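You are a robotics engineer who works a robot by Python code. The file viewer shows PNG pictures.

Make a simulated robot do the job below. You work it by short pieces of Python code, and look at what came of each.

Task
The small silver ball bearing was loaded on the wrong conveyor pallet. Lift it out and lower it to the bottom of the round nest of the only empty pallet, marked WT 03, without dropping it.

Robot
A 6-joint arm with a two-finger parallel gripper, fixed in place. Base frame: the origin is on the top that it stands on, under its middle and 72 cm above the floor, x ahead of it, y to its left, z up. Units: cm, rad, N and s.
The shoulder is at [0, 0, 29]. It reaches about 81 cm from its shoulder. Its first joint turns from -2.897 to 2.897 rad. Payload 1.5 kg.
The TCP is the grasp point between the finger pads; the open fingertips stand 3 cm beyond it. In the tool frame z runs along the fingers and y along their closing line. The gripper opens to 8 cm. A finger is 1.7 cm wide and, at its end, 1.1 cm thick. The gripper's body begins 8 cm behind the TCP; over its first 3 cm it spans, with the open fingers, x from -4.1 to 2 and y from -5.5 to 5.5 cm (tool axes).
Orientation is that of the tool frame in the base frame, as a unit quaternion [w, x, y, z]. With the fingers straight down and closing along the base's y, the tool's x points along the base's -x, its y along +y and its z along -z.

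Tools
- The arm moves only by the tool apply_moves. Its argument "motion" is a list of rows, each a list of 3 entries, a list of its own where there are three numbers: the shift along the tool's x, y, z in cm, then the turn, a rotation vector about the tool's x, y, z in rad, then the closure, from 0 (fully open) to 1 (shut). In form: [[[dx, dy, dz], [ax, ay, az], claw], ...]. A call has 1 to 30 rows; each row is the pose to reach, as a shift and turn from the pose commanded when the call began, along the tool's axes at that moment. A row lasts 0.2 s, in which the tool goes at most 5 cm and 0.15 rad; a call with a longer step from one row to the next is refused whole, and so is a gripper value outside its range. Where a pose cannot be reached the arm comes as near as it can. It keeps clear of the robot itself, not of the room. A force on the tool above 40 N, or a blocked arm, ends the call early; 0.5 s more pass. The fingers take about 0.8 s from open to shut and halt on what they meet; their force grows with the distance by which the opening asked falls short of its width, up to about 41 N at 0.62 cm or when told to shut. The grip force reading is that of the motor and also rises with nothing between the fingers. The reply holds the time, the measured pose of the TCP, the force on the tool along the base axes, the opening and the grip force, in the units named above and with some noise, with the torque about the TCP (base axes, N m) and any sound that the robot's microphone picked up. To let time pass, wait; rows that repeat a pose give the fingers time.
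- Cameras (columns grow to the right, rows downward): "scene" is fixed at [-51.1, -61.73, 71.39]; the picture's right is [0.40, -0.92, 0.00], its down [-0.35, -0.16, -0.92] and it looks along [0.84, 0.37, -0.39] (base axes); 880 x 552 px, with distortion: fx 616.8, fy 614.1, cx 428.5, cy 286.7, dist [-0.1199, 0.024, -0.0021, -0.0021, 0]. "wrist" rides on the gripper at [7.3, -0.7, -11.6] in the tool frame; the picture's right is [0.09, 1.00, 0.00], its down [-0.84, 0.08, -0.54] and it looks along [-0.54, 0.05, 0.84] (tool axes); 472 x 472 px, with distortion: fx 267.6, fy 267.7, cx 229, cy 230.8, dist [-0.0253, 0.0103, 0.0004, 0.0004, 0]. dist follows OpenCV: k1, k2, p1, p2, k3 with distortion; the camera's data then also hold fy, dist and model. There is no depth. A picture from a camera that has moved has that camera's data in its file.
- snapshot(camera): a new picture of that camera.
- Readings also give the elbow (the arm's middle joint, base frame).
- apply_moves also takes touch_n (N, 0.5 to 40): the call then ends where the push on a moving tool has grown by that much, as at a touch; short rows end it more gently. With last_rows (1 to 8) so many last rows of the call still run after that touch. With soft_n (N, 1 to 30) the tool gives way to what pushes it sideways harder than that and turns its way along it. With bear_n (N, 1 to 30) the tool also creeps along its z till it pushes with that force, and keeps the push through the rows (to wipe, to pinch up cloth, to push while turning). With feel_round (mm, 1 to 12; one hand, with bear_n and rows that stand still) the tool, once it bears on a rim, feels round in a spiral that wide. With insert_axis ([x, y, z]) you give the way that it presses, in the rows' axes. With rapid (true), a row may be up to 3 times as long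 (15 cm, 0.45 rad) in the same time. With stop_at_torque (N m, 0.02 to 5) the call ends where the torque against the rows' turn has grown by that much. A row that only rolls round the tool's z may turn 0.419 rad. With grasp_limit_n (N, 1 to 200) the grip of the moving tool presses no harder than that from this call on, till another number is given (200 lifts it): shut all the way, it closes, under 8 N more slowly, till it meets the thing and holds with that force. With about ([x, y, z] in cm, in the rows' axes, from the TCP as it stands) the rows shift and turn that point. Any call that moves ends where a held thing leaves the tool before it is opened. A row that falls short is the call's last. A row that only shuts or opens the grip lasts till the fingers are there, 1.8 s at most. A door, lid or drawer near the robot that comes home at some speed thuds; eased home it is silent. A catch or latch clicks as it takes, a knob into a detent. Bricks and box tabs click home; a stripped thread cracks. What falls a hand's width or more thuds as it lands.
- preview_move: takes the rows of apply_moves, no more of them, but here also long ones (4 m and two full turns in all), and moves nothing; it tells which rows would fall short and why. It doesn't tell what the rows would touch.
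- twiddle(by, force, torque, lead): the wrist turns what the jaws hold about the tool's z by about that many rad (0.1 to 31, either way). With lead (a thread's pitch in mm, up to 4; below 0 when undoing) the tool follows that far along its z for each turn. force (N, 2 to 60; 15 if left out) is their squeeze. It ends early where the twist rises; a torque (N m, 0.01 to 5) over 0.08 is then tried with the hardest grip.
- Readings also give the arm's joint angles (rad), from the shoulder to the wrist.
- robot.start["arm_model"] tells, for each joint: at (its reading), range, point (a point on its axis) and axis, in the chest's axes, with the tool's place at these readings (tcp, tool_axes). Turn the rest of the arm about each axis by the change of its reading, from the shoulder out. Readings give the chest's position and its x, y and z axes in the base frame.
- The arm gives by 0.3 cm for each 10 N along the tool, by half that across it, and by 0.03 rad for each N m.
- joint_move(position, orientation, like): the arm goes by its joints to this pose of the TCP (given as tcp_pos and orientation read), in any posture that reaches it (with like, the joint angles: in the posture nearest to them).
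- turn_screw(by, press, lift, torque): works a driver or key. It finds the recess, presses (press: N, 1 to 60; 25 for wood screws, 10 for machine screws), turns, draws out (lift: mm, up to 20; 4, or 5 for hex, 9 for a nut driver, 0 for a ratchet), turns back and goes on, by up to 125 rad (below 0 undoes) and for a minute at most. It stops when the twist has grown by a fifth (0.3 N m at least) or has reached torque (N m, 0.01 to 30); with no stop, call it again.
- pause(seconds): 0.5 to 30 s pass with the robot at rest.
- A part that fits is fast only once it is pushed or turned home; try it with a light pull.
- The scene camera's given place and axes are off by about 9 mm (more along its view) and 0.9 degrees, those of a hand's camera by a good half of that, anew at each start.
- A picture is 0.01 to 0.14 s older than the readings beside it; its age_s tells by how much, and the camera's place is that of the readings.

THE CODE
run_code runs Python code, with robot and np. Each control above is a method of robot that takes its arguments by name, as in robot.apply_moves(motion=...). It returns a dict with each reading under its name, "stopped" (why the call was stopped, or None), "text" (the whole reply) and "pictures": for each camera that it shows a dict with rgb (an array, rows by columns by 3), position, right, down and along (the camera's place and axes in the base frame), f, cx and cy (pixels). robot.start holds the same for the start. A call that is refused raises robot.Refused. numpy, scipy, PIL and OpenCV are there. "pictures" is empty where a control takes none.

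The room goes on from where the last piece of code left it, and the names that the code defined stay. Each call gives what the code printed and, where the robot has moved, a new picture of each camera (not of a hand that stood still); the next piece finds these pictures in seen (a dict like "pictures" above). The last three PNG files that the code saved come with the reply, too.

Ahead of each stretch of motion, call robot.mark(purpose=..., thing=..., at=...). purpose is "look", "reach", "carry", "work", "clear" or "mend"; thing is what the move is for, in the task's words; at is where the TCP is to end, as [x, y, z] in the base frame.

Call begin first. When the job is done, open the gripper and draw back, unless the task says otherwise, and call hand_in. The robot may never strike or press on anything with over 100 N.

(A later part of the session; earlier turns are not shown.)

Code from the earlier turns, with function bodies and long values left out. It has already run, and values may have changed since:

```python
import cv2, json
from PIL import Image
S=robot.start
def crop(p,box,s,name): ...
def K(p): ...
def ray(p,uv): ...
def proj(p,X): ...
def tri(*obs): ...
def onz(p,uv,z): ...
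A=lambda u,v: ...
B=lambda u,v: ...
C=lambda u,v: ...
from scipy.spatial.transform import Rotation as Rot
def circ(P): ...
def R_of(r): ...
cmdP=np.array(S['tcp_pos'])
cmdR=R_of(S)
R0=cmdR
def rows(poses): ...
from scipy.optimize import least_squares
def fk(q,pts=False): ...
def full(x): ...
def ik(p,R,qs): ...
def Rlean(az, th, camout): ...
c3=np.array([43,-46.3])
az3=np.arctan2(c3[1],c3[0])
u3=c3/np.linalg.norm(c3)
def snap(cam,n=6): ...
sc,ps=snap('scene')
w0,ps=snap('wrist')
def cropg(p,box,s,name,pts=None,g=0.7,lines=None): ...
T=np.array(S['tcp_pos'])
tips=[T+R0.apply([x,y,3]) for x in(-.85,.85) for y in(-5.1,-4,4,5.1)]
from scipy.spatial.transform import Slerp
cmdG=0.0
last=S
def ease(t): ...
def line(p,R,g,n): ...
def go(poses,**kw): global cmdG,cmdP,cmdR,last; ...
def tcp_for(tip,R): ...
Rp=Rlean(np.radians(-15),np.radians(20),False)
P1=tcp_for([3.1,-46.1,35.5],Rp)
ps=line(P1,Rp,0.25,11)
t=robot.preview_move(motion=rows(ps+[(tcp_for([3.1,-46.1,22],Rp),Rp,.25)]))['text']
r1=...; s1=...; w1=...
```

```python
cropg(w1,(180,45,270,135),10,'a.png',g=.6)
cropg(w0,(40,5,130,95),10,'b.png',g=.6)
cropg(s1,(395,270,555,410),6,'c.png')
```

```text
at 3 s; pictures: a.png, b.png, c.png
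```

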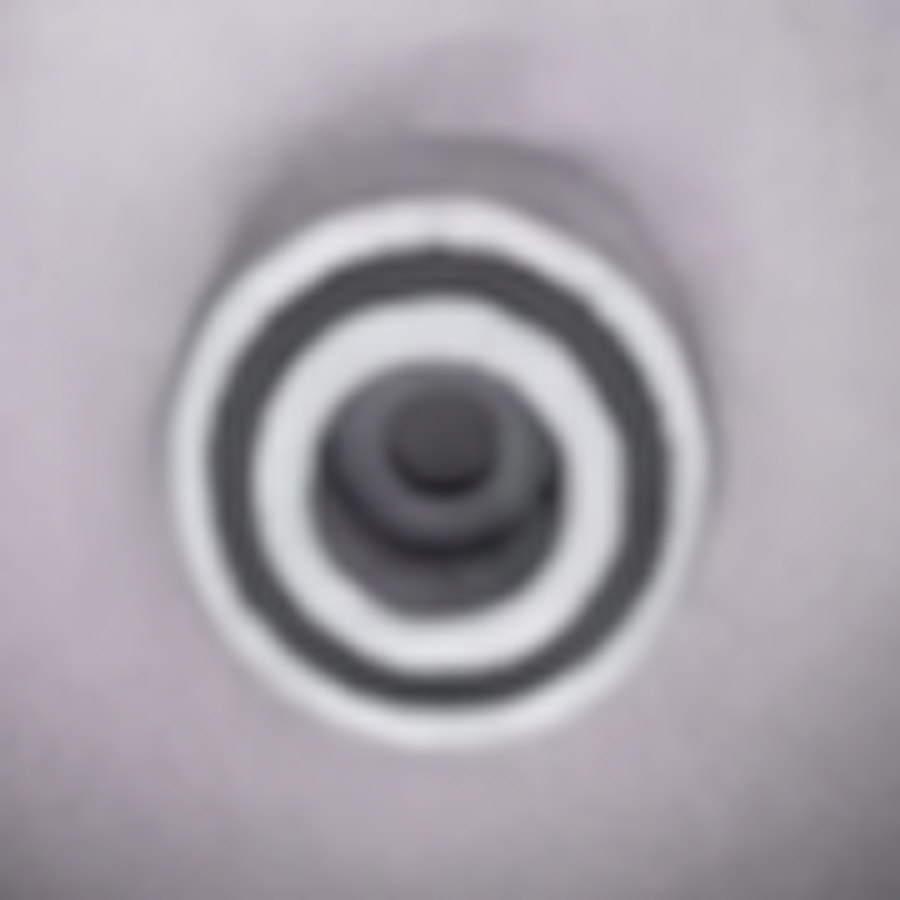

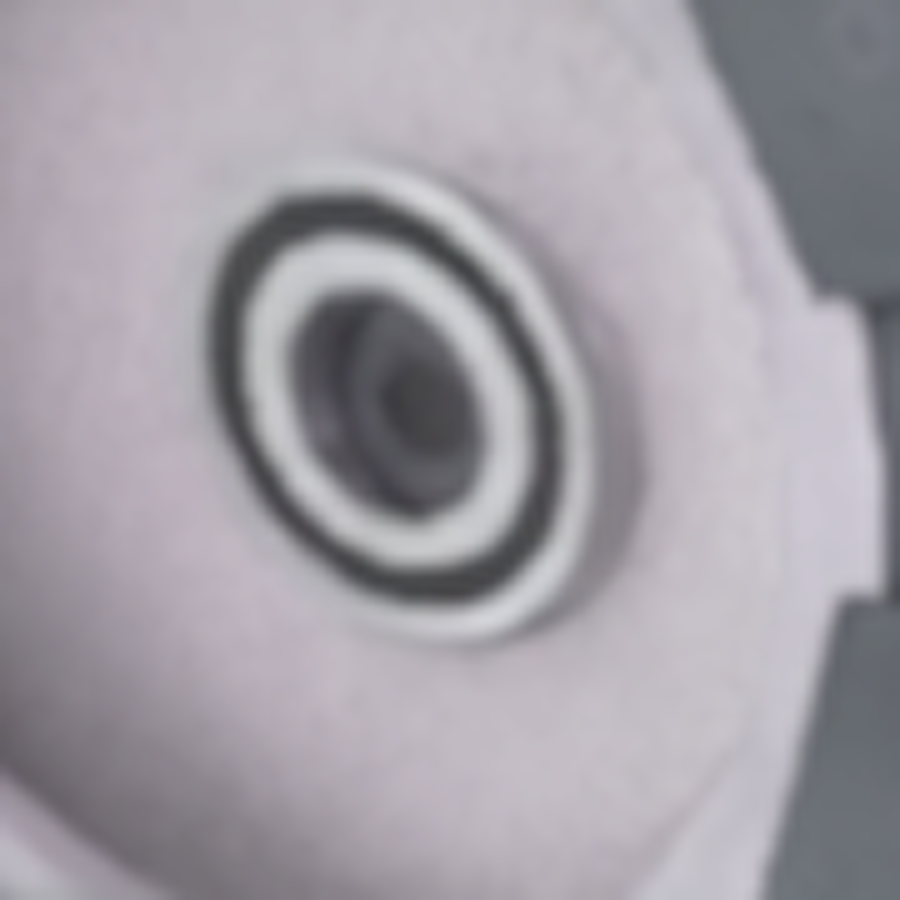

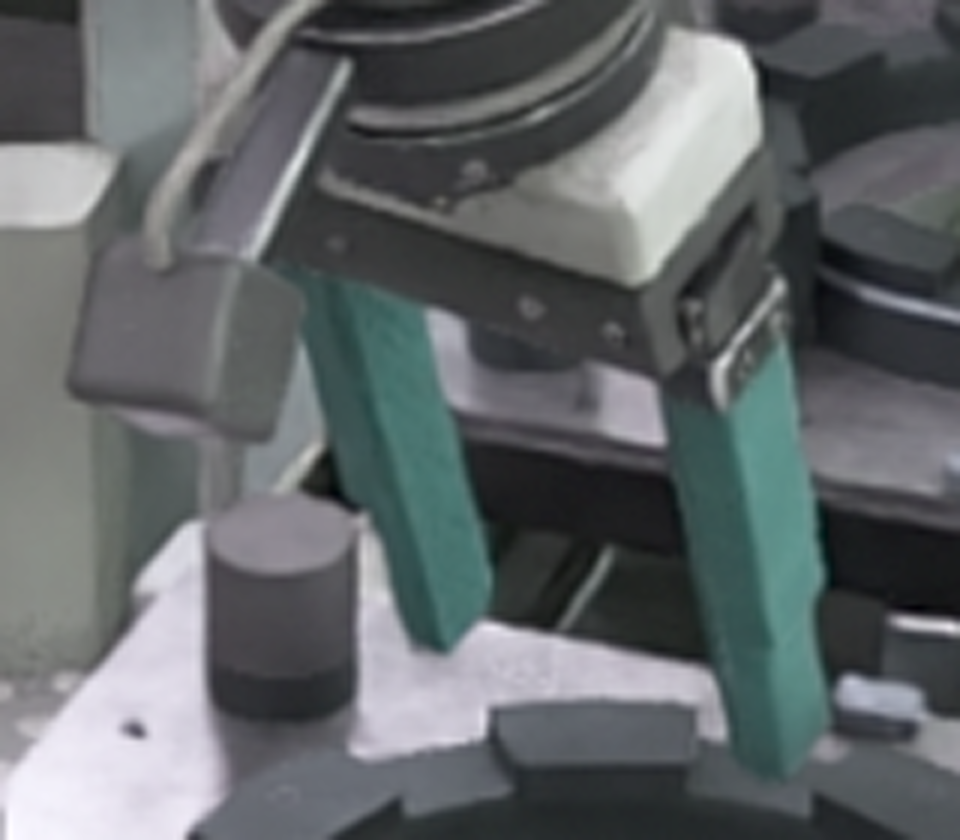

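```python
D=lambda u,v:(u/3-.5,v/3-.5)
def Z(x0,y0,s): return lambda u,v:(x0+u/s-.5,y0+v/s-.5)
def corr(p,d):
    p=dict(p); Bm=np.c_[p['right'],p['down'],p['along']]
    p['position']=p['position']+Bm@d[:3]; Bn=Bm@Rot.from_rotvec(d[3:6]).as_matrix()
    p['right'],p['down'],p['along']=Bn.T; return p
OB={'bearing':dict(s=A(472,614),w0=Z(40,5,10)(388,405),w1=Z(180,45,10)(439.5,491)),
'post02':dict(s=A(248,116),w0=C(660,655),w1=D(1063,676)),
'pin':dict(s=A(22,243),w0=C(722,226),w1=D(1301,391)),
'post03L':dict(s=B(174,545),w0=C(677,1078)),
'post03R':dict(s=B(798,655),w0=C(72,1040),w1=D(555,905)),
'hole1':dict(s=A(150,245),w0=C(748,535),w1=D(1123,526)),
'hole2':dict(s=A(343,188),w0=C(613,690),w1=D(963,648)),
'hole3':dict(s=A(896,303),w0=C(75,646)),
'hole4':dict(s=A(1026,440),w1=D(355,610)),
'label':dict(s=B(866,604),w0=C(167,1186),w1=D(588,925)),
'l1':dict(s=A(1003,684),w1=D(160,365)),'l2':dict(s=A(937,672),w1=D(211,354)),'l3':dict(s=A(962,553),w1=D(302,489)),'l4':dict(s=A(1023,563),w1=D(265,498)),
'blk':dict(s=A(814,266),w0=C(3,525)),'tag03':dict(s=B(475,712),w0=C(375,943),w1=D(741,814)),
'padL':dict(s=A(158,423),w0=(125.5,8.3),w1=D(1023,212)),'padFL':dict(s=A(253,290),w0=C(532,348),w1=D(986,481)),
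'padNR':dict(s=A(762,574),w1=D(389,43)),'padR':dict(s=A(812,415),w1=D(293,340))}
T1=np.array(r1['tcp_pos']);Q1=R_of(r1)
zs0=Z(295,65,6);zs1=Z(395,270,6);zw=Z(120,160,6)
KN=[('s',T+R0.apply([.85,4,3]),zs0(240,1018)),('s',T+R0.apply([.85,-4,3]),zs0(606,1062)),
('s',T1+Q1.apply([.85,2.95,3]),zs1(447,654)),('s',T1+Q1.apply([.85,-2.95,3]),zs1(735,765)),
('w0',T+R0.apply([.85,-4,3]),zw(285,143)),('w0',T+R0.apply([.85,4,3]),zw(1066,212)),('w0',T+R0.apply([-.85,-4,3]),zw(293,285)),('w0',T+R0.apply([-.85,4,3]),zw(1035,345)),
('w1',T1+Q1.apply([.85,-2.95,3]),D(556,558)),('w1',T1+Q1.apply([.85,2.95,3]),D(845,580))]
V={'s':sc,'w0':w0,'w1':w1}
plate=['hole1','hole2','hole3','hole4','label','l1','l2','l3','l4']; pads=['padL','padFL','padNR','padR']
def BA():
    names=list(OB); X0=np.array([tri(*[(V[c],u) for c,u in OB[n].items()])[0] for n in names])
    wn=[c for c in V if c!='s']; n0=12+6*len(wn)
    def cams(x): 
        o={c:corr(corr(V[c],x[6:12]),x[12+6*i:18+6*i]) for i,c in enumerate(wn)}; o['s']=corr(V['s'],x[:6]); return o
    def f(x):
        Cm=cams(x);X=dict(zip(names,x[n0:].reshape(-1,3)));r=[x[:n0]/np.r_[.6,.6,1,[.01]*3,.35,.35,.5,[.006]*3,([.06]*3+[.002]*3)*len(wn)]]
        for n in names:
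            for c,u in OB[n].items(): r.append((proj(Cm[c],X[n])[0]-u)/.6)
        for c,P,u in KN: r.append((proj(Cm[c],P)[0]-u)/1.2)
        for g in(plate,pads):
            z=np.array([X[n][2] for n in g]); r.append((z-z.mean())/.05)
        return np.concatenate(r)
    s=least_squares(f,np.r_[np.zeros(n0),X0.ravel()],loss='soft_l1'); x=s.x
    sd=np.sqrt(np.diag(np.linalg.inv(s.jac.T@s.jac)))
    print('rms',np.sqrt(np.mean(s.fun**2)),x[:12].round(3))
    X=dict(zip(names,x[n0:].reshape(-1,3)))
    for n,e in zip(names,sd[n0:].reshape(-1,3)): print(n,X[n].round(2),e.round(2))
    return cams(x),X,x
CM,X,xb=BA()
zb=X['bearing'][2]; za=Z(180,45,10)
print('bearing',circ([onz(CM['w1'],za(*q),zb) for q in [(440,197),(168,480),(710,475),(440,752),(250,270),(630,275),(255,670),(628,668)]]))
for z in (zb-1,zb-1.4,zb-1.8): print(z,np.linalg.norm((onz(CM['w1'],za(450,135),z)-X['bearing'])[:2]),np.linalg.norm((onz(CM['w0'],Z(40,5,10)(648,470),z)-X['bearing'])[:2]))
cropg(w1,(110,0,340,215),5,'a.png',g=.9); cropg(sc,(425,405,580,505),7,'b.png')
```

```text
rms 9.774415624358676 [-0.708 -0.203  0.093 -0.019  0.014  0.012 -0.367  0.177 -0.712 -0.
  0.008  0.007]
bearing [  2.73 -46.94  21.94] [0.14 0.1  0.18]
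post02 [ 14.5  -35.1   29.73] [0.15 0.09 0.15]
pin [  2.78 -32.77  31.36] [0.1  0.08 0.14]
post03L [ 32.14 -35.07  29.65] [0.3  0.16 0.23]
post03R [ 32.16 -58.99  29.58] [0.31 0.22 0.2 ]
hole1 [ 11.47 -32.78  25.87] [0.13 0.1  0.15]
hole2 [ 17.27 -37.54  25.87] [0.16 0.11 0.15]
hole3 [ 17.23 -56.42  25.88] [0.18 0.16 0.15]
hole4 [ 11.43 -61.15  25.88] [0.2  0.16 0.15]
label [ 44.72 -61.01  25.87] [0.37 0.3  0.16]
l1 [  0.77 -61.72  25.87] [0.16 0.14 0.15]
l2 [  0.72 -60.01  25.86] [0.16 0.13 0.15]
l3 [  5.63 -60.01  25.87] [0.17 0.14 0.15]
l4 [  5.83 -61.61  25.84] [0.18 0.15 0.15]
blk [ 12.04 -54.2   30.03] [0.16 0.13 0.16]
tag03 [ 28.88 -47.94  26.4 ] [0.27 0.18 0.22]
padL [ -0.75 -38.5   28.94] [0.11 0.07 0.14]
padFL [  6.21 -38.51  28.97] [0.13 0.07 0.14]
padNR [ -5.67 -50.46  28.98] [0.12 0.09 0.15]
padR [ -0.57 -55.51  28.97] [0.19 0.15 0.15]
bearing (array([  2.77, -46.98]), np.float64(2.56), array([ 0.  , -0.02, -0.01,  0.06, -0.01,  0.04, -0.  , -0.05]))
20.93846142779778 2.646721227308651 2.788528661902548
20.53846142779778 2.5037538030582427 2.638718007983902
20.13846142779778 2.360842695689551 2.4892829172040964
at 3 s; pictures: a.png, b.png
```

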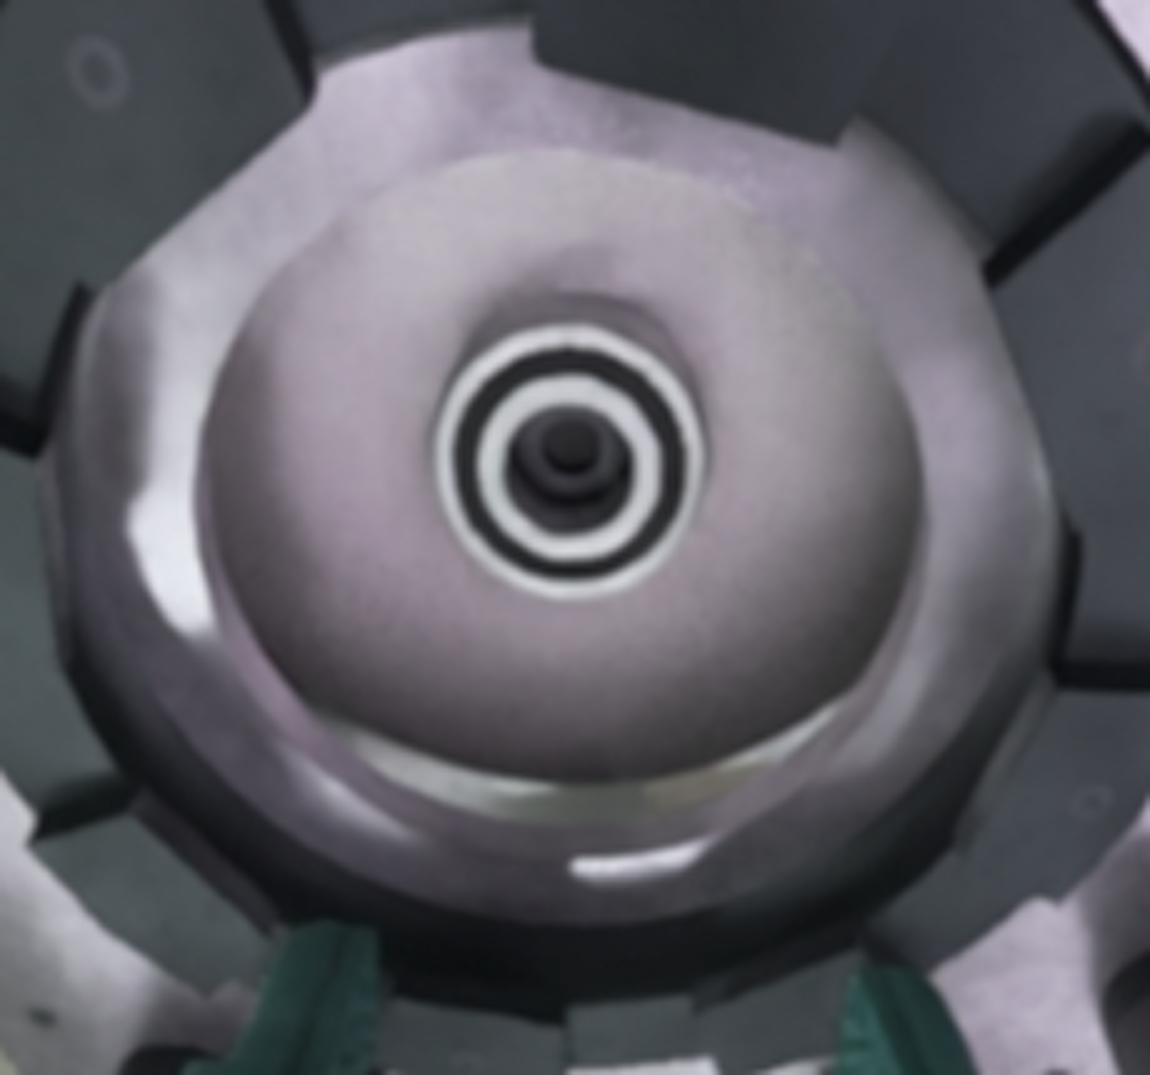

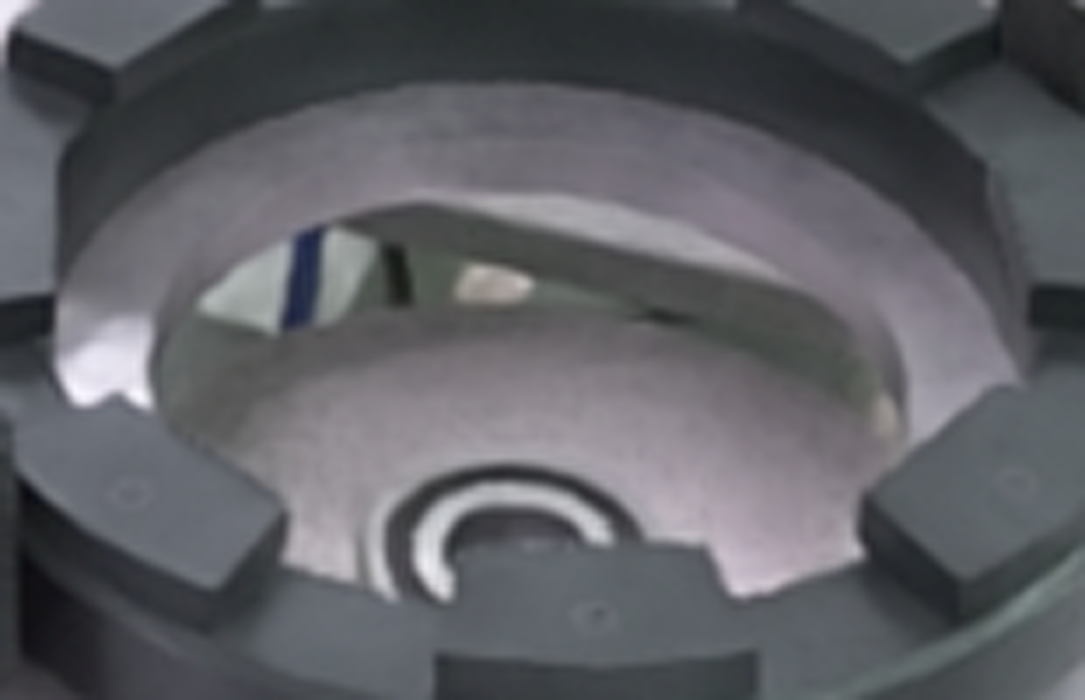

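```python
for n in OB: print(n,{c:(proj(CM[c],X[n])[0]-u).round(1).tolist() for c,u in OB[n].items()})
for c,P,u in KN: print(c,(proj(CM[c],P)[0]-u).round(1))
E=Z(110,0,5)
print('hole top',circ([onz(CM['w1'],E(*q),25.87) for q in [(560,148),(400,178),(270,282),(205,420),(195,520),(750,205),(870,320),(925,480),(915,600)]]))
for z in(21.5,21,20.5,20): print('disc',z,circ([onz(CM['w1'],E(*q),z) for q in [(330,718),(420,757),(520,781),(620,783),(720,765),(820,715)]]), [np.linalg.norm((onz(CM['s'],Z(425,405,7)(*q),z)-X['bearing'])[:2]).round(2) for q in [(400,312),(560,305),(680,322)]], np.linalg.norm((onz(CM['w1'],E(580,784),z)-X['bearing'])[:2]).round(2))
print('screw',tri((CM['w1'],za(443,440)),(CM['w0'],Z(40,5,10)(425,405))))
zc=Z(295,335,5)
print('dark block',[onz(CM['s'],zc(*q),30.0).round(1) for q in [(572,636),(497,628),(585,588),(655,655),(560,695)]],'foot',onz(CM['s'],zc(565,872),25.87), 'post',onz(CM['s'],zc(297,670),29.7))
print('post03 far',onz(CM['s'],B(333,342),29.7),onz(CM['s'],B(848,413),29.7))
```

```text
bearing {'s': [1.0, -0.2], 'w0': [0.2, -0.1], 'w1': [0.2, -0.2]}
post02 {'s': [0.1, 0.1], 'w0': [-0.3, 0.2], 'w1': [0.3, -0.1]}
pin {'s': [1.1, -0.4], 'w0': [0.4, -0.1], 'w1': [-0.0, -0.2]}
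post03L {'s': [-0.0, 0.0], 'w0': [-0.0, 0.0]}
post03R {'s': [0.3, -0.8], 'w0': [0.4, -0.6], 'w1': [-0.1, -0.0]}
hole1 {'s': [-0.3, 0.2], 'w0': [0.1, -0.1], 'w1': [-0.2, 0.2]}
hole2 {'s': [0.1, 0.1], 'w0': [0.3, -0.2], 'w1': [-0.1, 0.2]}
hole3 {'s': [0.1, 0.1], 'w0': [0.2, -0.0]}
hole4 {'s': [0.2, 0.1], 'w1': [0.2, -0.1]}
label {'s': [-0.2, 0.4], 'w0': [0.1, 0.2], 'w1': [-0.4, 0.3]}
l1 {'s': [0.3, -0.3], 'w1': [0.2, -0.3]}
l2 {'s': [0.2, -0.8], 'w1': [0.0, -0.4]}
l3 {'s': [0.2, -0.1], 'w1': [0.2, -0.2]}
l4 {'s': [-0.4, -0.2], 'w1': [-0.5, 0.2]}
blk {'s': [-0.2, 0.2], 'w0': [-0.2, 0.2]}
tag03 {'s': [-0.2, 0.8], 'w0': [-0.5, 0.3], 'w1': [0.4, 0.2]}
padL {'s': [0.3, 0.0], 'w0': [-0.1, -0.4], 'w1': [0.3, 0.3]}
padFL {'s': [-0.3, -0.1], 'w0': [-0.3, 0.4], 'w1': [-0.0, -0.3]}
padNR {'s': [-58.9, 18.4], 'w1': [-0.2, 0.4]}
padR {'s': [-10.2, 38.3], 'w1': [-0.3, 1.1]}
s [ 0.5 -1.7]
s [-0.7 -0.9]
s [ 0.3 -0.2]
s [-0.7 -0.6]
w0 [0.2 0.4]
w0 [-0.6 -0.6]
w0 [-0.2  1.4]
w0 [-1.3  0.7]
w1 [ 0.4 -2.6]
w1 [ 0.2 -2.2]
hole top (array([  2.63, -46.95]), np.float64(6.05), array([-0.  ,  0.01, -0.02, -0.03,  0.03, -0.  ,  0.02, -0.  , -0.01]))
disc 21.5 (array([  1.32, -46.84]), np.float64(8.94), array([ 0.03, -0.04, -0.02, -0.  ,  0.06, -0.03])) [np.float64(6.92), np.float64(7.06), np.float64(7.3)] 7.49
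disc 21 (array([  1.51, -46.9 ]), np.float64(9.11), array([ 0.03, -0.04, -0.02, -0.01,  0.07, -0.04])) [np.float64(7.51), np.float64(7.68), np.float64(7.9)] 7.87
disc 20.5 (array([  1.71, -46.96]), np.float64(9.29), array([ 0.03, -0.04, -0.02, -0.01,  0.07, -0.04])) [np.float64(8.11), np.float64(8.31), np.float64(8.5)] 8.25
disc 20 (array([  1.91, -47.02]), np.float64(9.46), array([ 0.04, -0.04, -0.02, -0.01,  0.07, -0.04])) [np.float64(8.71), np.float64(8.94), np.float64(9.1)] 8.63
screw (array([  2.72, -46.96,  20.95]), [0.01, 0.01])
dark block [array([ -6.4, -39.8,  30. ]), array([ -6.8, -38.3,  30. ]), array([ -4.9, -39.4,  30. ]), array([ -6.3, -41.6,  30. ]), array([ -8.2, -40.4,  30. ])] foot [ -8.75003783 -40.63785707  25.87      ] post [ -9.21458372 -34.97813132  29.7       ]
post03 far [ 56.08066774 -35.18259401  29.7       ] [ 56.19838548 -58.94145711  29.7       ]
at 3 s; pictures: none, as the robot has not moved
```

```python
OB['padNR']['s']=A(520,651); OB['padR']['s']=A(762,574)
CM,X,xb=BA()
def intool(p,T,R):
    p=dict(p); p['position']=R.inv().apply(p['position']-T)
    for k in('right','down','along'): p[k]=R.inv().apply(p[k])
    return p
a0=intool(CM['s'],T,R0);a1=intool(CM['s'],T1,Q1)
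for u,v in [((270,345),(268,438)),((228,260),(208,412)),((105,255),(70,390))]: print('housing',tri((a0,zs0(*u)),(a1,zs1(*v))))
print('lens',intool(CM['w1'],T1,Q1)['position'])
c3=np.array([44.15,-47.03]); az3=np.arctan2(c3[1],c3[0]); u3=c3/np.linalg.norm(c3)
for th in (20,21,22,23,24):
    R=Rlean(az3,np.radians(th),False);o=[]
    for off,zt in [(.15,21),(.15,22.5),(.6,22.5),(-1,25),(-2,27),(-3,30),(-4,32),(-6,33)]:
        q1,e=ik(tcp_for(np.r_[c3+off*u3,zt],R),R,[.82,1.0,0,.5,-.45,1.5,-.5]); o.append((float(q1[3].round(2)),round(float(e),2)))
    print(th,o)
for th in (21,22,23):
    R=Rlean(az3,np.radians(th),False)
    print(th,robot.preview_move(motion=rows([(tcp_for(np.r_[c3+off*u3,zt],R),R,.25) for off,zt in [(-6,33),(-4,32),(-3,30),(-2,27),(-1,25),(.15,22.5),(.15,21),(.6,22.5)]]))['text'])
```

```text
rms 0.5960419695558951 [-0.377 -0.489 -0.015 -0.023  0.01   0.013 -0.341  0.163 -0.717  0.
  0.007  0.006]
bearing [  2.71 -46.96  21.93] [0.14 0.1  0.18]
post02 [ 14.49 -35.1   29.7 ] [0.15 0.09 0.15]
pin [  2.75 -32.77  31.35] [0.1  0.08 0.13]
post03L [ 32.12 -35.06  29.6 ] [0.29 0.15 0.23]
post03R [ 32.11 -58.99  29.58] [0.32 0.21 0.2 ]
hole1 [ 11.45 -32.79  25.84] [0.13 0.1  0.15]
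hole2 [ 17.25 -37.55  25.84] [0.16 0.11 0.15]
hole3 [ 17.23 -56.46  25.85] [0.19 0.15 0.15]
hole4 [ 11.45 -61.21  25.85] [0.2  0.16 0.15]
label [ 44.65 -60.99  25.84] [0.36 0.27 0.15]
l1 [  0.78 -61.79  25.84] [0.16 0.15 0.15]
l2 [  0.72 -60.08  25.82] [0.16 0.14 0.15]
l3 [  5.65 -60.07  25.84] [0.17 0.14 0.15]
l4 [  5.85 -61.67  25.82] [0.19 0.16 0.15]
blk [ 12.04 -54.25  30.01] [0.17 0.13 0.16]
tag03 [ 28.85 -47.95  26.38] [0.26 0.16 0.21]
padL [ -0.77 -38.51  28.92] [0.11 0.07 0.13]
padFL [  6.19 -38.51  28.94] [0.12 0.07 0.13]
padNR [ -5.71 -50.44  28.93] [0.12 0.09 0.13]
padR [ -0.69 -55.44  28.93] [0.14 0.11 0.14]
housing (array([  7.89,  -1.84, -11.62]), [0.02, 0.02])
housing (array([  8.89,  -1.83, -13.12]), [0.05, 0.05])
housing (array([  9.38,   0.18, -13.19]), [0.05, 0.05])
lens [  7.39088276  -1.04443984 -12.15183336]
20 [(0.35, 0.0), (0.21, 0.22), (0.21, 0.56), (0.25, 0.0), (0.38, 0.0), (0.21, 0.05), (0.21, 0.05), (0.62, 0.0)]
21 [(0.49, 0.0), (0.36, 0.0), (0.21, 0.21), (0.46, 0.0), (0.51, 0.0), (0.44, 0.0), (0.44, 0.0), (0.69, 0.0)]
22 [(0.59, 0.0), (0.5, 0.0), (0.37, 0.0), (0.56, 0.0), (0.6, 0.0), (0.54, 0.0), (0.54, 0.0), (0.75, 0.0)]
23 [(0.66, 0.0), (0.59, 0.0), (0.5, 0.0), (0.64, 0.0), (0.67, 0.0), (0.62, 0.0), (0.63, 0.0), (0.8, 0.0)]
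24 [(0.72, 0.0), (0.66, 0.0), (0.59, 0.0), (0.7, 0.0), (0.73, 0.0), (0.69, 0.0), (0.69, 0.0), (0.85, 0.0)]
21 would fall short: row 8 (row 8: the arm is stretched; short by 0.4 cm and 0.0 rad; no clear posture reaches the last pose from here; it does with the tool turned by [-0.192, -0.175, 0.0] rad about the base axes)
22 every row is in reach
23 every row is in reach
at 3 s; pictures: scene, wrist
```

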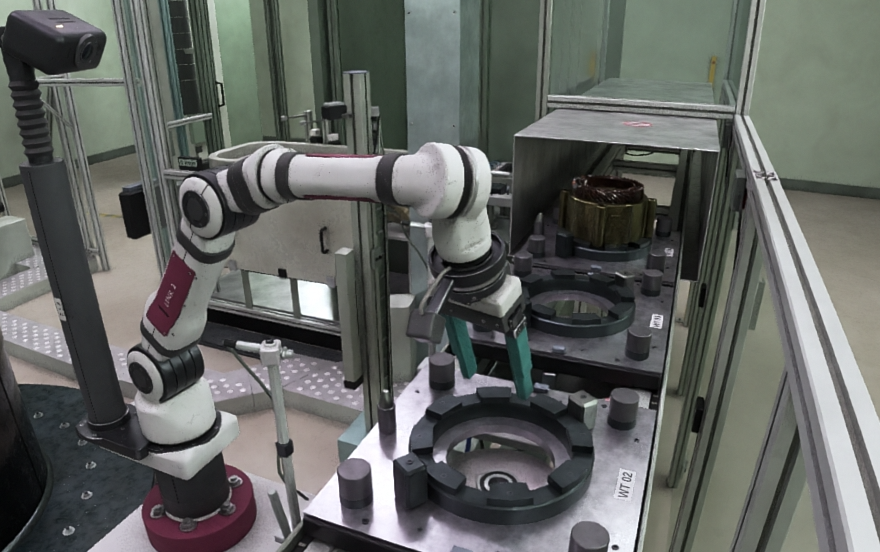

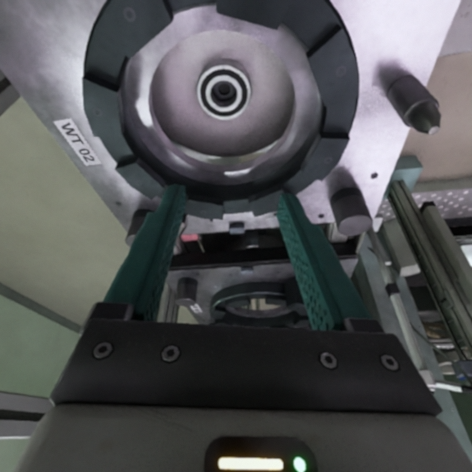

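```python
TH=np.radians(23); azp=np.radians(-15); up=np.array([np.cos(azp),np.sin(azp)])
Rp=Rlean(azp,TH,False); b2=X['bearing'][:2]
P2=tcp_for(np.r_[b2+.15*up,25.0],Rp); Pg=tcp_for(np.r_[b2+.15*up,21.05],Rp)
robot.mark(purpose='reach',thing='small silver ball bearing',at=Pg.round(1).tolist())
r2=go(line(P2,Rp,0.2,8)); w2,_=snap('wrist'); s2,_=snap('scene')
def ring(c,r,z,n=36): a=np.linspace(0,2*np.pi,n,endpoint=False); return np.c_[c[0]+r*np.cos(a),c[1]+r*np.sin(a),np.full(n,z)]
cw=lambda p:corr(p,xb[6:12])
cropg(w2,(130,110,330,290),5,'a.png',proj(cw(w2),np.r_[ring(b2,2.57,21.93),ring(b2,6.05,25.85),[X['bearing']]]))
cropg(w2,(0,0,472,340),3,'b.png',proj(cw(w2),np.array(list(X.values()))))
```

```text
time_s: 4.9
tcp_pos: [1.73, -46.53, 27.79]
orientation: [0.199, 0.129, 0.971, -0.027]
wrist_force: [-0.3, -0.3, 0.2]
moment: [-0.02, -0.02, 0.0]
gripper_width: 6.49
gripper_force: 0.0
joint angles: [1.724, 0.503, 0.0, 1.363, -0.01, 1.492, -2.021]
elbow: [-2.46, -17.08, 53.63]
joints allow a turn about the tool's z of: [4.887, -0.873]
chest position: [-0.14, 0.06, 28.94]
chest axes: [[1.0, 0.0, 0.0], [0.0, 1.0, 0.0], [0.0, 0.0, 1.0]]
at 5 s; pictures: scene, wrist, a.png, b.png
```

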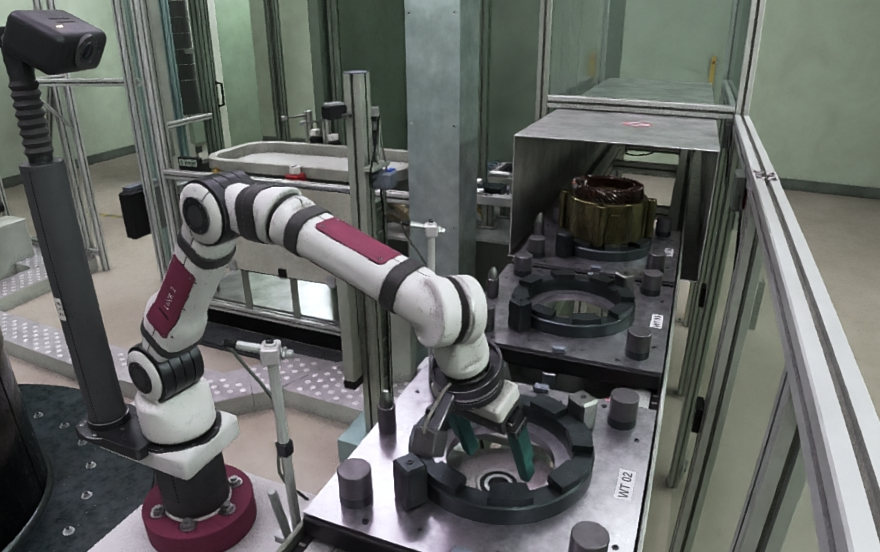

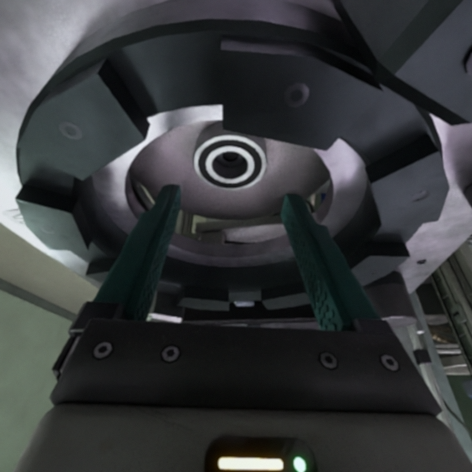

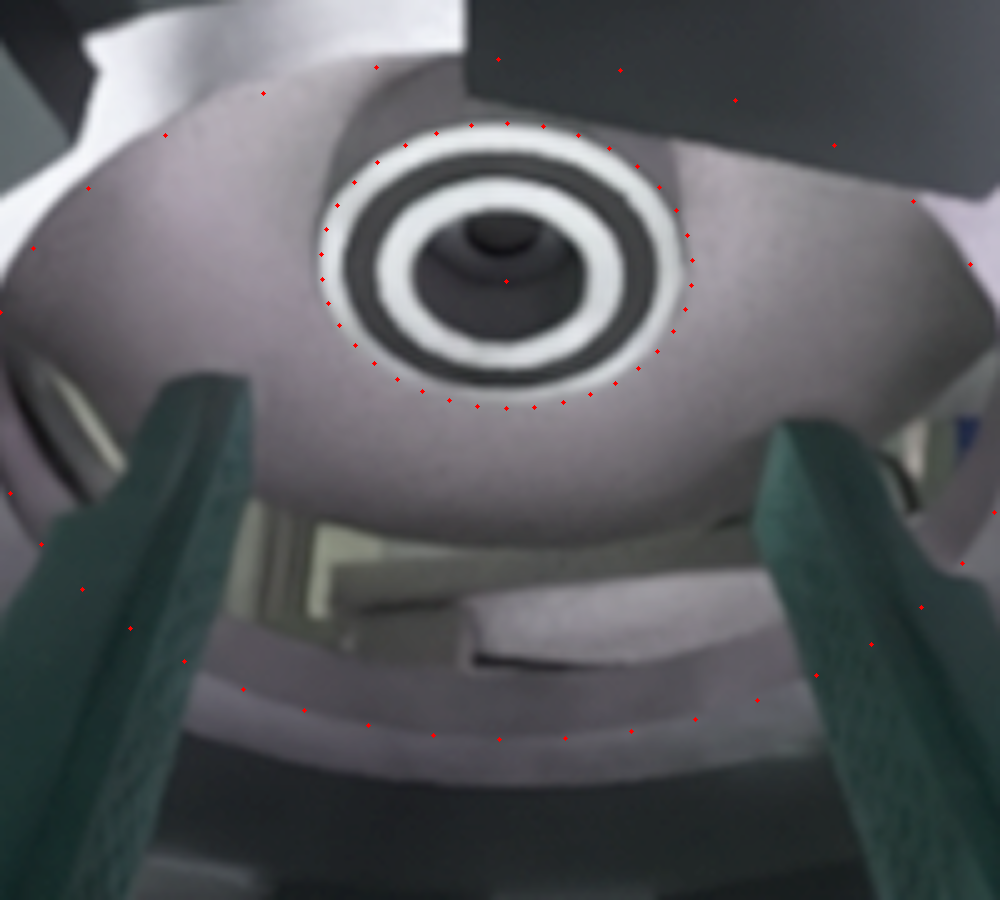

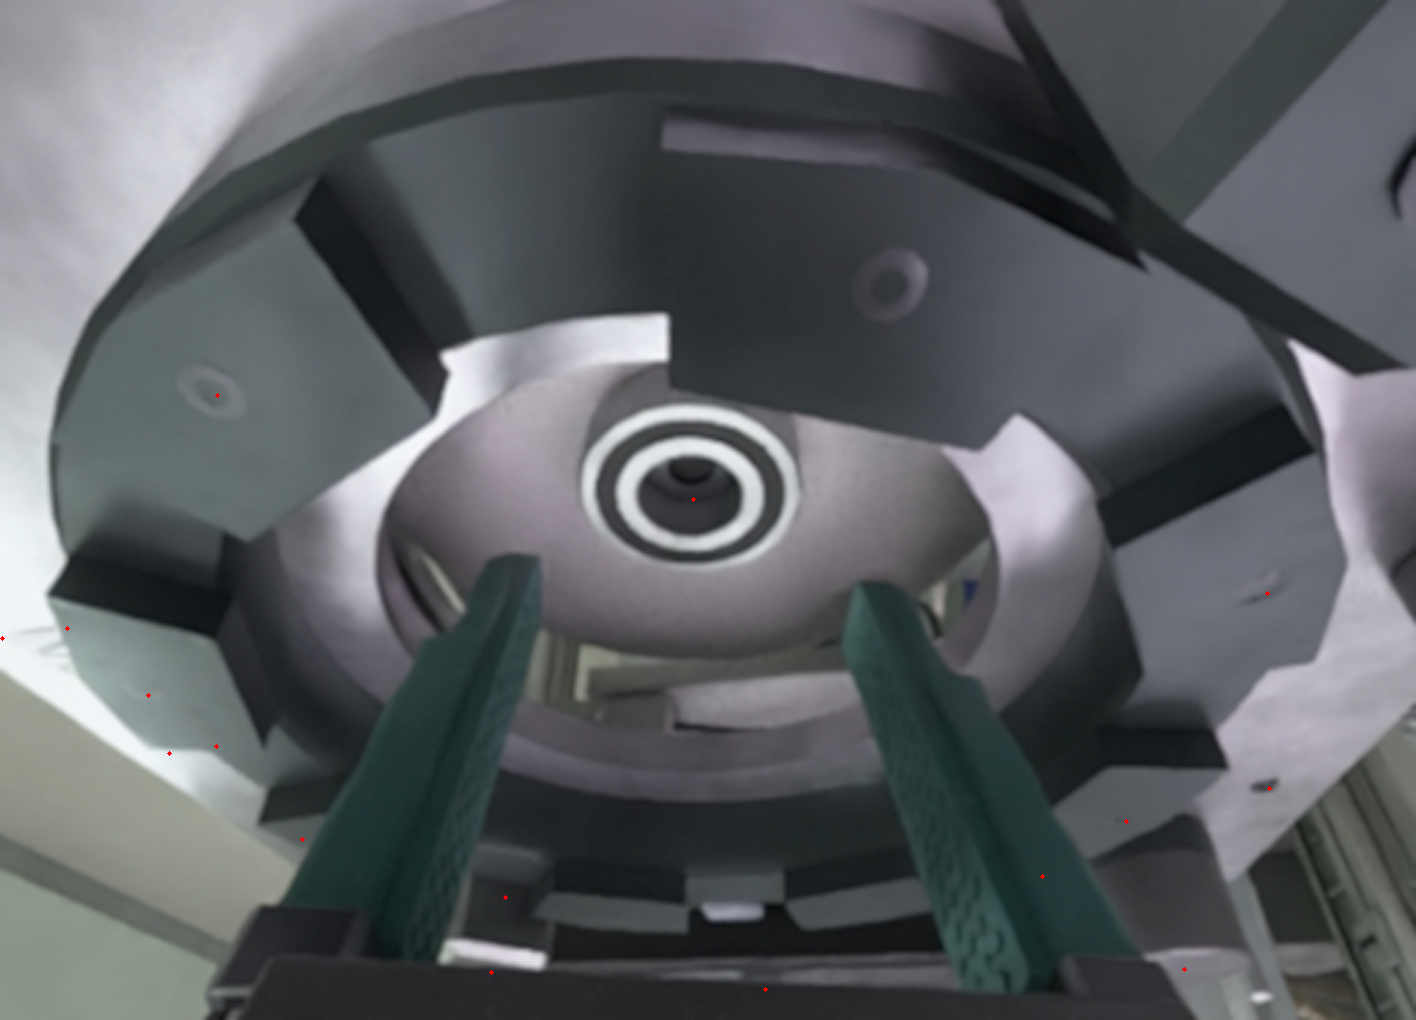

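```python
V['w2']=w2; z2=Z(130,110,5)
OB['bearing']['w2']=z2(500,279); OB['padNR']['w2']=D(211,392); OB['padL']['w2']=D(1260,589); OB['hole1']['w2']=D(1264,786); OB['padFL']['w2']=D(1122,820); OB['padR']['w2']=D(141,694)
CM,X,xb=BA(); b2=X['bearing'][:2]; zb=X['bearing'][2]
Pg=tcp_for(np.r_[b2+.15*up,zb-0.92],Rp); print(Pg)
robot.mark(purpose='reach',thing='small silver ball bearing',at=Pg.round(1).tolist())
r3=go(line(Pg,Rp,0.2,8),touch_n=4)
if not r3['stopped']:
    r4=go([(Pg,Rp,1.0)],grasp_limit_n=35)
```

```text
rms 0.5772321794173699 [-0.383 -0.519 -0.085 -0.023  0.01   0.013 -0.313  0.182 -0.731  0.001
  0.007  0.006]
bearing [  2.7  -46.96  21.9 ] [0.13 0.08 0.16]
post02 [ 14.49 -35.1   29.68] [0.14 0.09 0.14]
pin [  2.75 -32.77  31.34] [0.1  0.07 0.13]
post03L [ 32.14 -35.06  29.57] [0.28 0.15 0.22]
post03R [ 32.14 -59.02  29.55] [0.3  0.2  0.19]
hole1 [ 11.46 -32.79  25.81] [0.12 0.09 0.13]
hole2 [ 17.25 -37.55  25.81] [0.15 0.1  0.14]
hole3 [ 17.23 -56.48  25.82] [0.17 0.14 0.14]
hole4 [ 11.45 -61.24  25.82] [0.19 0.14 0.14]
label [ 44.67 -61.01  25.81] [0.32 0.26 0.14]
l1 [  0.78 -61.82  25.82] [0.16 0.13 0.14]
l2 [  0.72 -60.11  25.8 ] [0.15 0.12 0.14]
l3 [  5.64 -60.1   25.82] [0.17 0.13 0.14]
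l4 [  5.85 -61.7   25.79] [0.18 0.15 0.14]
blk [ 12.05 -54.26  29.99] [0.16 0.12 0.15]
tag03 [ 28.87 -47.96  26.35] [0.25 0.16 0.2 ]
padL [ -0.79 -38.51  28.89] [0.1  0.06 0.12]
padFL [  6.19 -38.51  28.93] [0.12 0.06 0.12]
padNR [ -5.72 -50.44  28.91] [0.12 0.08 0.12]
padR [ -0.71 -55.46  28.92] [0.14 0.1  0.12]
[  1.70865407 -46.69463263  23.7455721 ]
time_s: 7.1
tcp_pos: [1.71, -46.52, 23.77]
orientation: [0.199, 0.129, 0.971, -0.027]
wrist_force: [-0.6, -0.2, 0.2]
moment: [0.02, -0.01, -0.01]
gripper_width: 6.49
gripper_force: 0.1
joint angles: [1.724, 0.541, 0.0, 1.45, 0.061, 1.349, -2.026]
elbow: [-2.69, -17.84, 52.94]
joints allow a turn about the tool's z of: [4.887, -0.873]
chest position: [-0.14, 0.06, 28.94]
chest axes: [[1.0, 0.0, 0.0], [0.0, 1.0, 0.0], [0.0, 0.0, 1.0]]
time_s: 8.1
tcp_pos: [1.71, -46.52, 23.77]
orientation: [0.198, 0.129, 0.971, -0.026]
wrist_force: [0.2, 0.1, -0.2]
mean force: [0.08, -0.32, 0.12]
moment: [-0.02, -0.06, 0.0]
gripper_width: 5.06
gripper_force: 32.3
joint angles: [1.724, 0.541, 0.0, 1.45, 0.061, 1.349, -2.026]
elbow: [-2.69, -17.84, 52.94]
joints allow a turn about the tool's z of: [4.887, -0.873]
chest position: [-0.14, 0.06, 28.94]
chest axes: [[1.0, 0.0, 0.0], [0.0, 1.0, 0.0], [0.0, 0.0, 1.0]]
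at 8 s; pictures: scene, wrist
```

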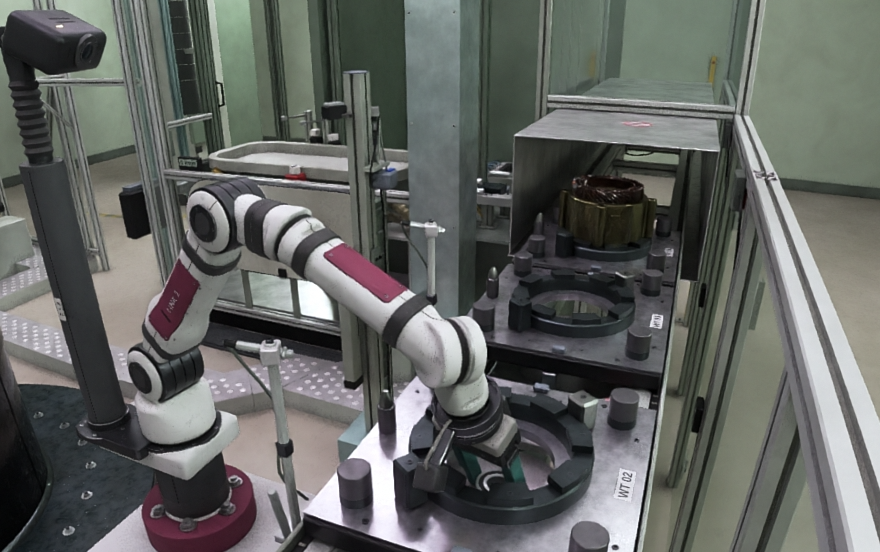

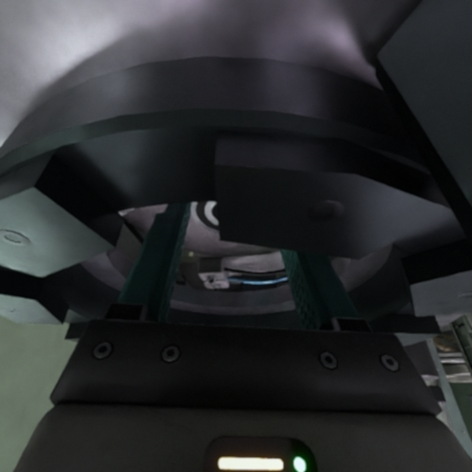

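```python
Tg=np.array(r4['tcp_pos']);Qg=R_of(r3)
tipg=Pg+3*Rp.apply([0,0,1])
P5=tcp_for(np.r_[tipg[:2],32.0],Rp)
robot.mark(purpose='carry',thing='small silver ball bearing',at=P5.round(1).tolist())
r5=go(line(P5,Rp,1.0,8)); w5,_=snap('wrist')
T5=np.array(r5['tcp_pos']); bn=X['bearing']+T5-Tg
cropg(w5,(150,70,310,260),6,'a.png',proj(cw(w5),np.r_[ring(bn,2.57,bn[2]),[bn],ring(b2,1.0,20.9,12)]))
```

```text
time_s: 10.1
tcp_pos: [1.63, -46.53, 34.78]
orientation: [0.198, 0.129, 0.971, -0.026]
wrist_force: [0.1, 0.7, -1.5]
moment: [0.02, 0.01, 0.01]
gripper_width: 5.06
gripper_force: 32.0
joint angles: [1.724, 0.483, 0.0, 1.147, -0.15, 1.775, -2.046]
elbow: [-2.29, -16.42, 54.33]
joints allow a turn about the tool's z of: [5.061, -0.873]
chest position: [-0.14, 0.06, 28.94]
chest axes: [[1.0, 0.0, 0.0], [0.0, 1.0, 0.0], [0.0, 0.0, 1.0]]
at 10 s; pictures: scene, wrist, a.png
```

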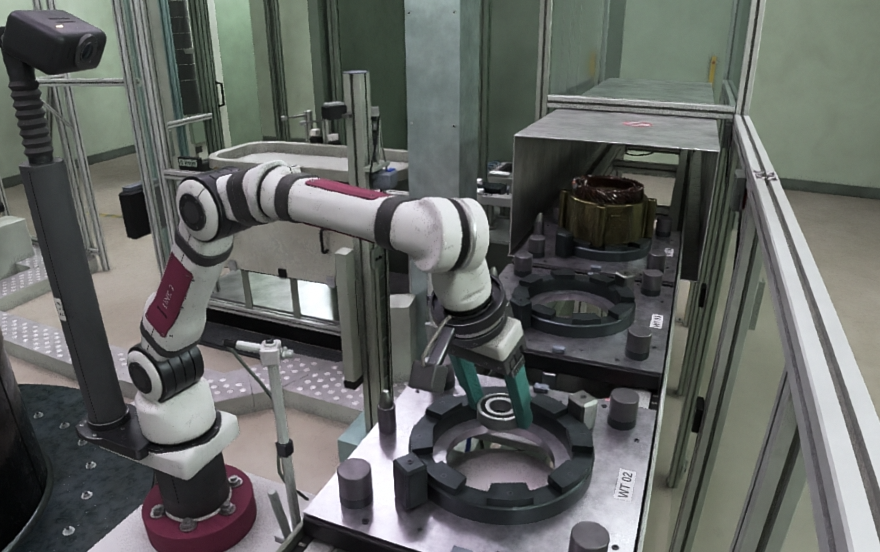

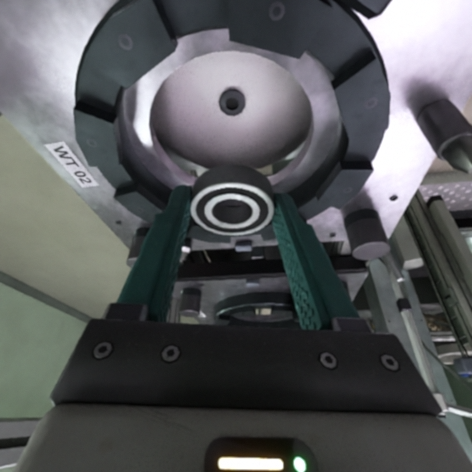

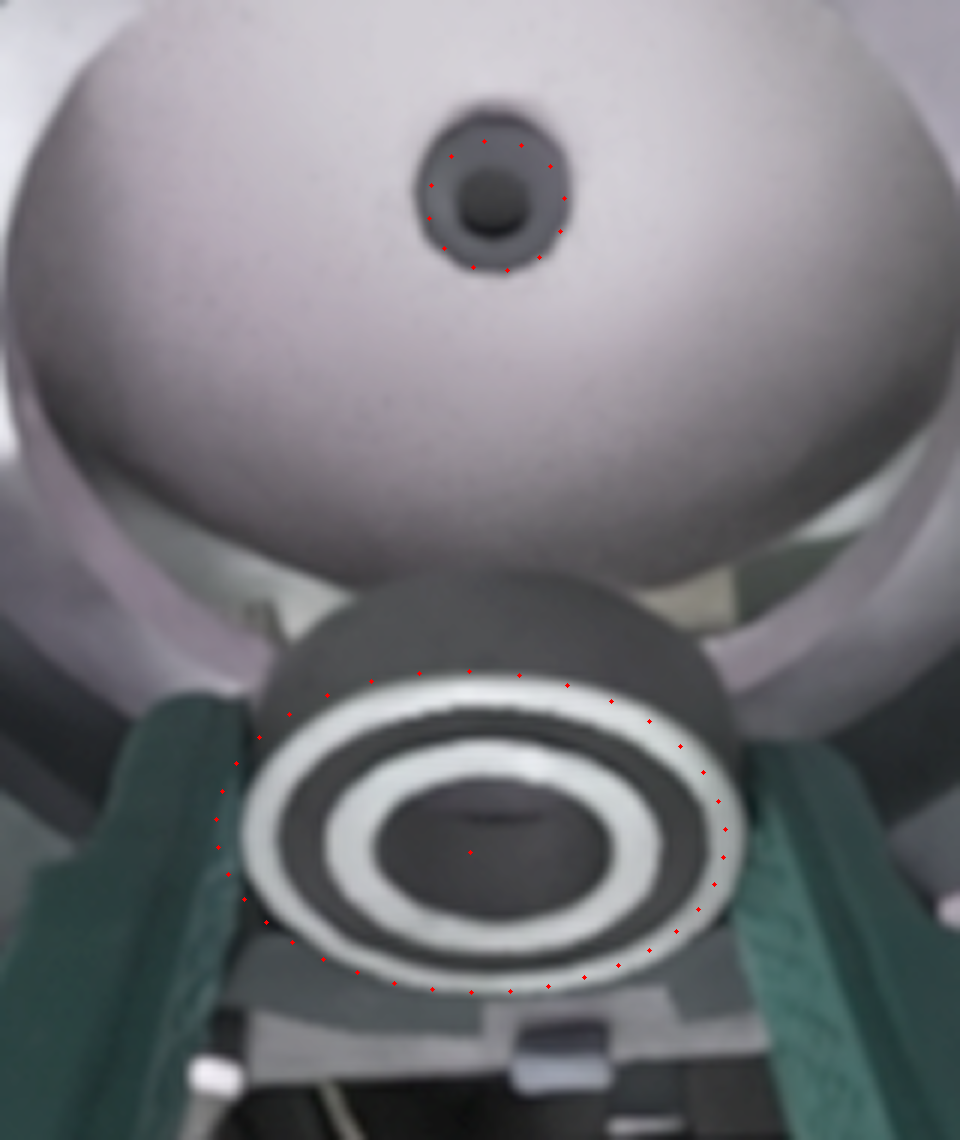

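```python
Q5=R_of(r5)
bh=onz(cw(w5),Z(150,70,6)(494,854),bn[2]); btool=Q5.inv().apply(bh-T5); print('bearing top in tool',btool)
c3=np.array([44.15,-47.03]); R3=Rlean(az3,TH,False)
a=np.r_[tipg[:2],32.0]; b=np.r_[c3-3.2*u3-[0,.17],31.3]; n=16; ps=[]
for k in range(1,n+1):
    s=ease(k/n); R=Rlean(azp+(az3-azp)*s,TH,False); tip=a+(b-a)*s; tip[2]+=2.2*np.sin(np.pi*k/n)
    ps.append((tcp_for(tip,R),R,1.0))
q=np.array(r5['joint angles'])
for p,R,_ in ps[::3]:
    q,e=ik(p,R,q); print(q.round(2),round(e,2),fk(q,True)[2][2:].round(0).tolist())
print('sensor post',tri((CM['s'],(432,229)),(CM['w0'],(221,227))))
print('tunnel', onz(CM['s'],(510,256),25.0))
print(robot.preview_move(motion=rows(ps))['text'])
```

```text
bearing top in tool [-0.24502661  0.07380794  2.13207015]
[ 1.71  0.49  0.    1.13 -0.16  1.79 -2.03] 0.0 [[-2.0, -17.0, 54.0], [-4.0, -25.0, 57.0], [-6.0, -44.0, 56.0], [-4.0, -45.0, 49.0]]
[ 1.58  0.43  0.    1.19 -0.13  1.68 -1.78] 0.0 [[-0.0, -15.0, 55.0], [-0.0, -24.0, 58.0], [-0.0, -43.0, 57.0], [2.0, -44.0, 50.0]]
[ 1.34  0.4   0.    1.21 -0.13  1.51 -1.34] 0.0 [[3.0, -14.0, 55.0], [6.0, -23.0, 58.0], [10.0, -41.0, 57.0], [12.0, -43.0, 51.0]]
[ 1.07  0.5   0.    1.06 -0.24  1.44 -0.87] 0.0 [[8.0, -15.0, 54.0], [12.0, -23.0, 57.0], [22.0, -40.0, 57.0], [24.0, -41.0, 51.0]]
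[ 0.89  0.71  0.    0.75 -0.4   1.53 -0.57] 0.0 [[14.0, -17.0, 50.0], [19.0, -23.0, 54.0], [31.0, -38.0, 56.0], [33.0, -40.0, 50.0]]
[ 0.82  0.85  0.    0.53 -0.48  1.62 -0.49] 0.0 [[17.0, -18.0, 47.0], [22.0, -24.0, 51.0], [35.0, -38.0, 55.0], [37.0, -40.0, 48.0]]
sensor post (array([ 14.94, -30.37,  46.2 ]), [3.14, 3.14])
tunnel [ 65.91028889 -29.96223227  25.        ]
every row is in reach
at 10 s; pictures: scene, wrist
```

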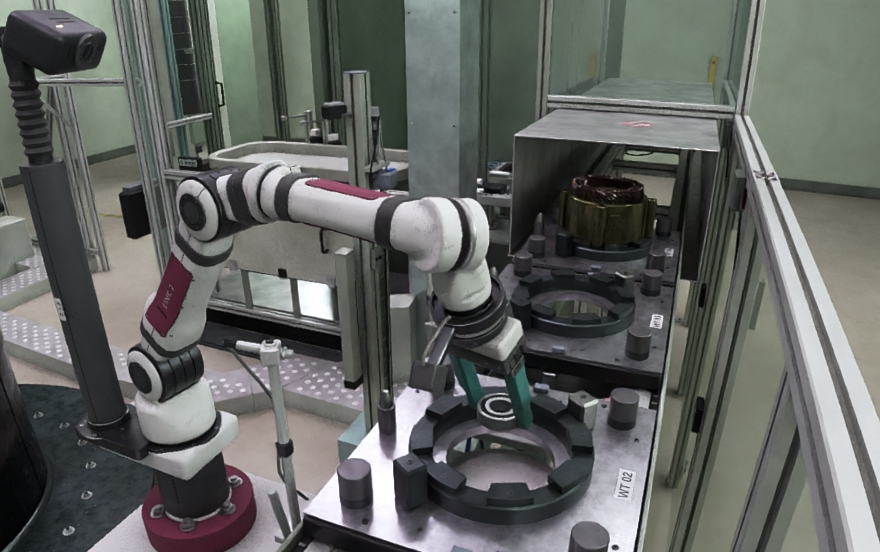

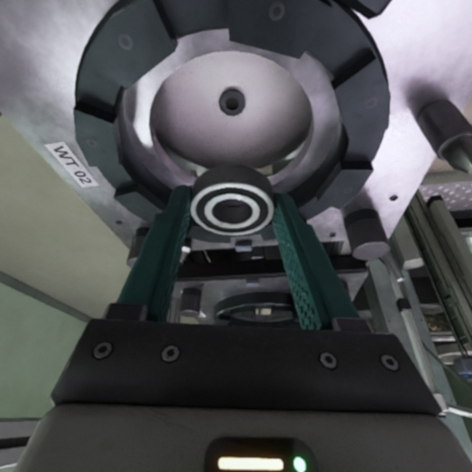

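```python
cropg(s2,(395,205,475,365),7,'a.png'); cropg(w0,(190,200,270,330),7,'b.png'); cropg(w1,(350,220,472,420),5,'c.png')
```

```text
at 10 s; pictures: a.png, b.png, c.png
```

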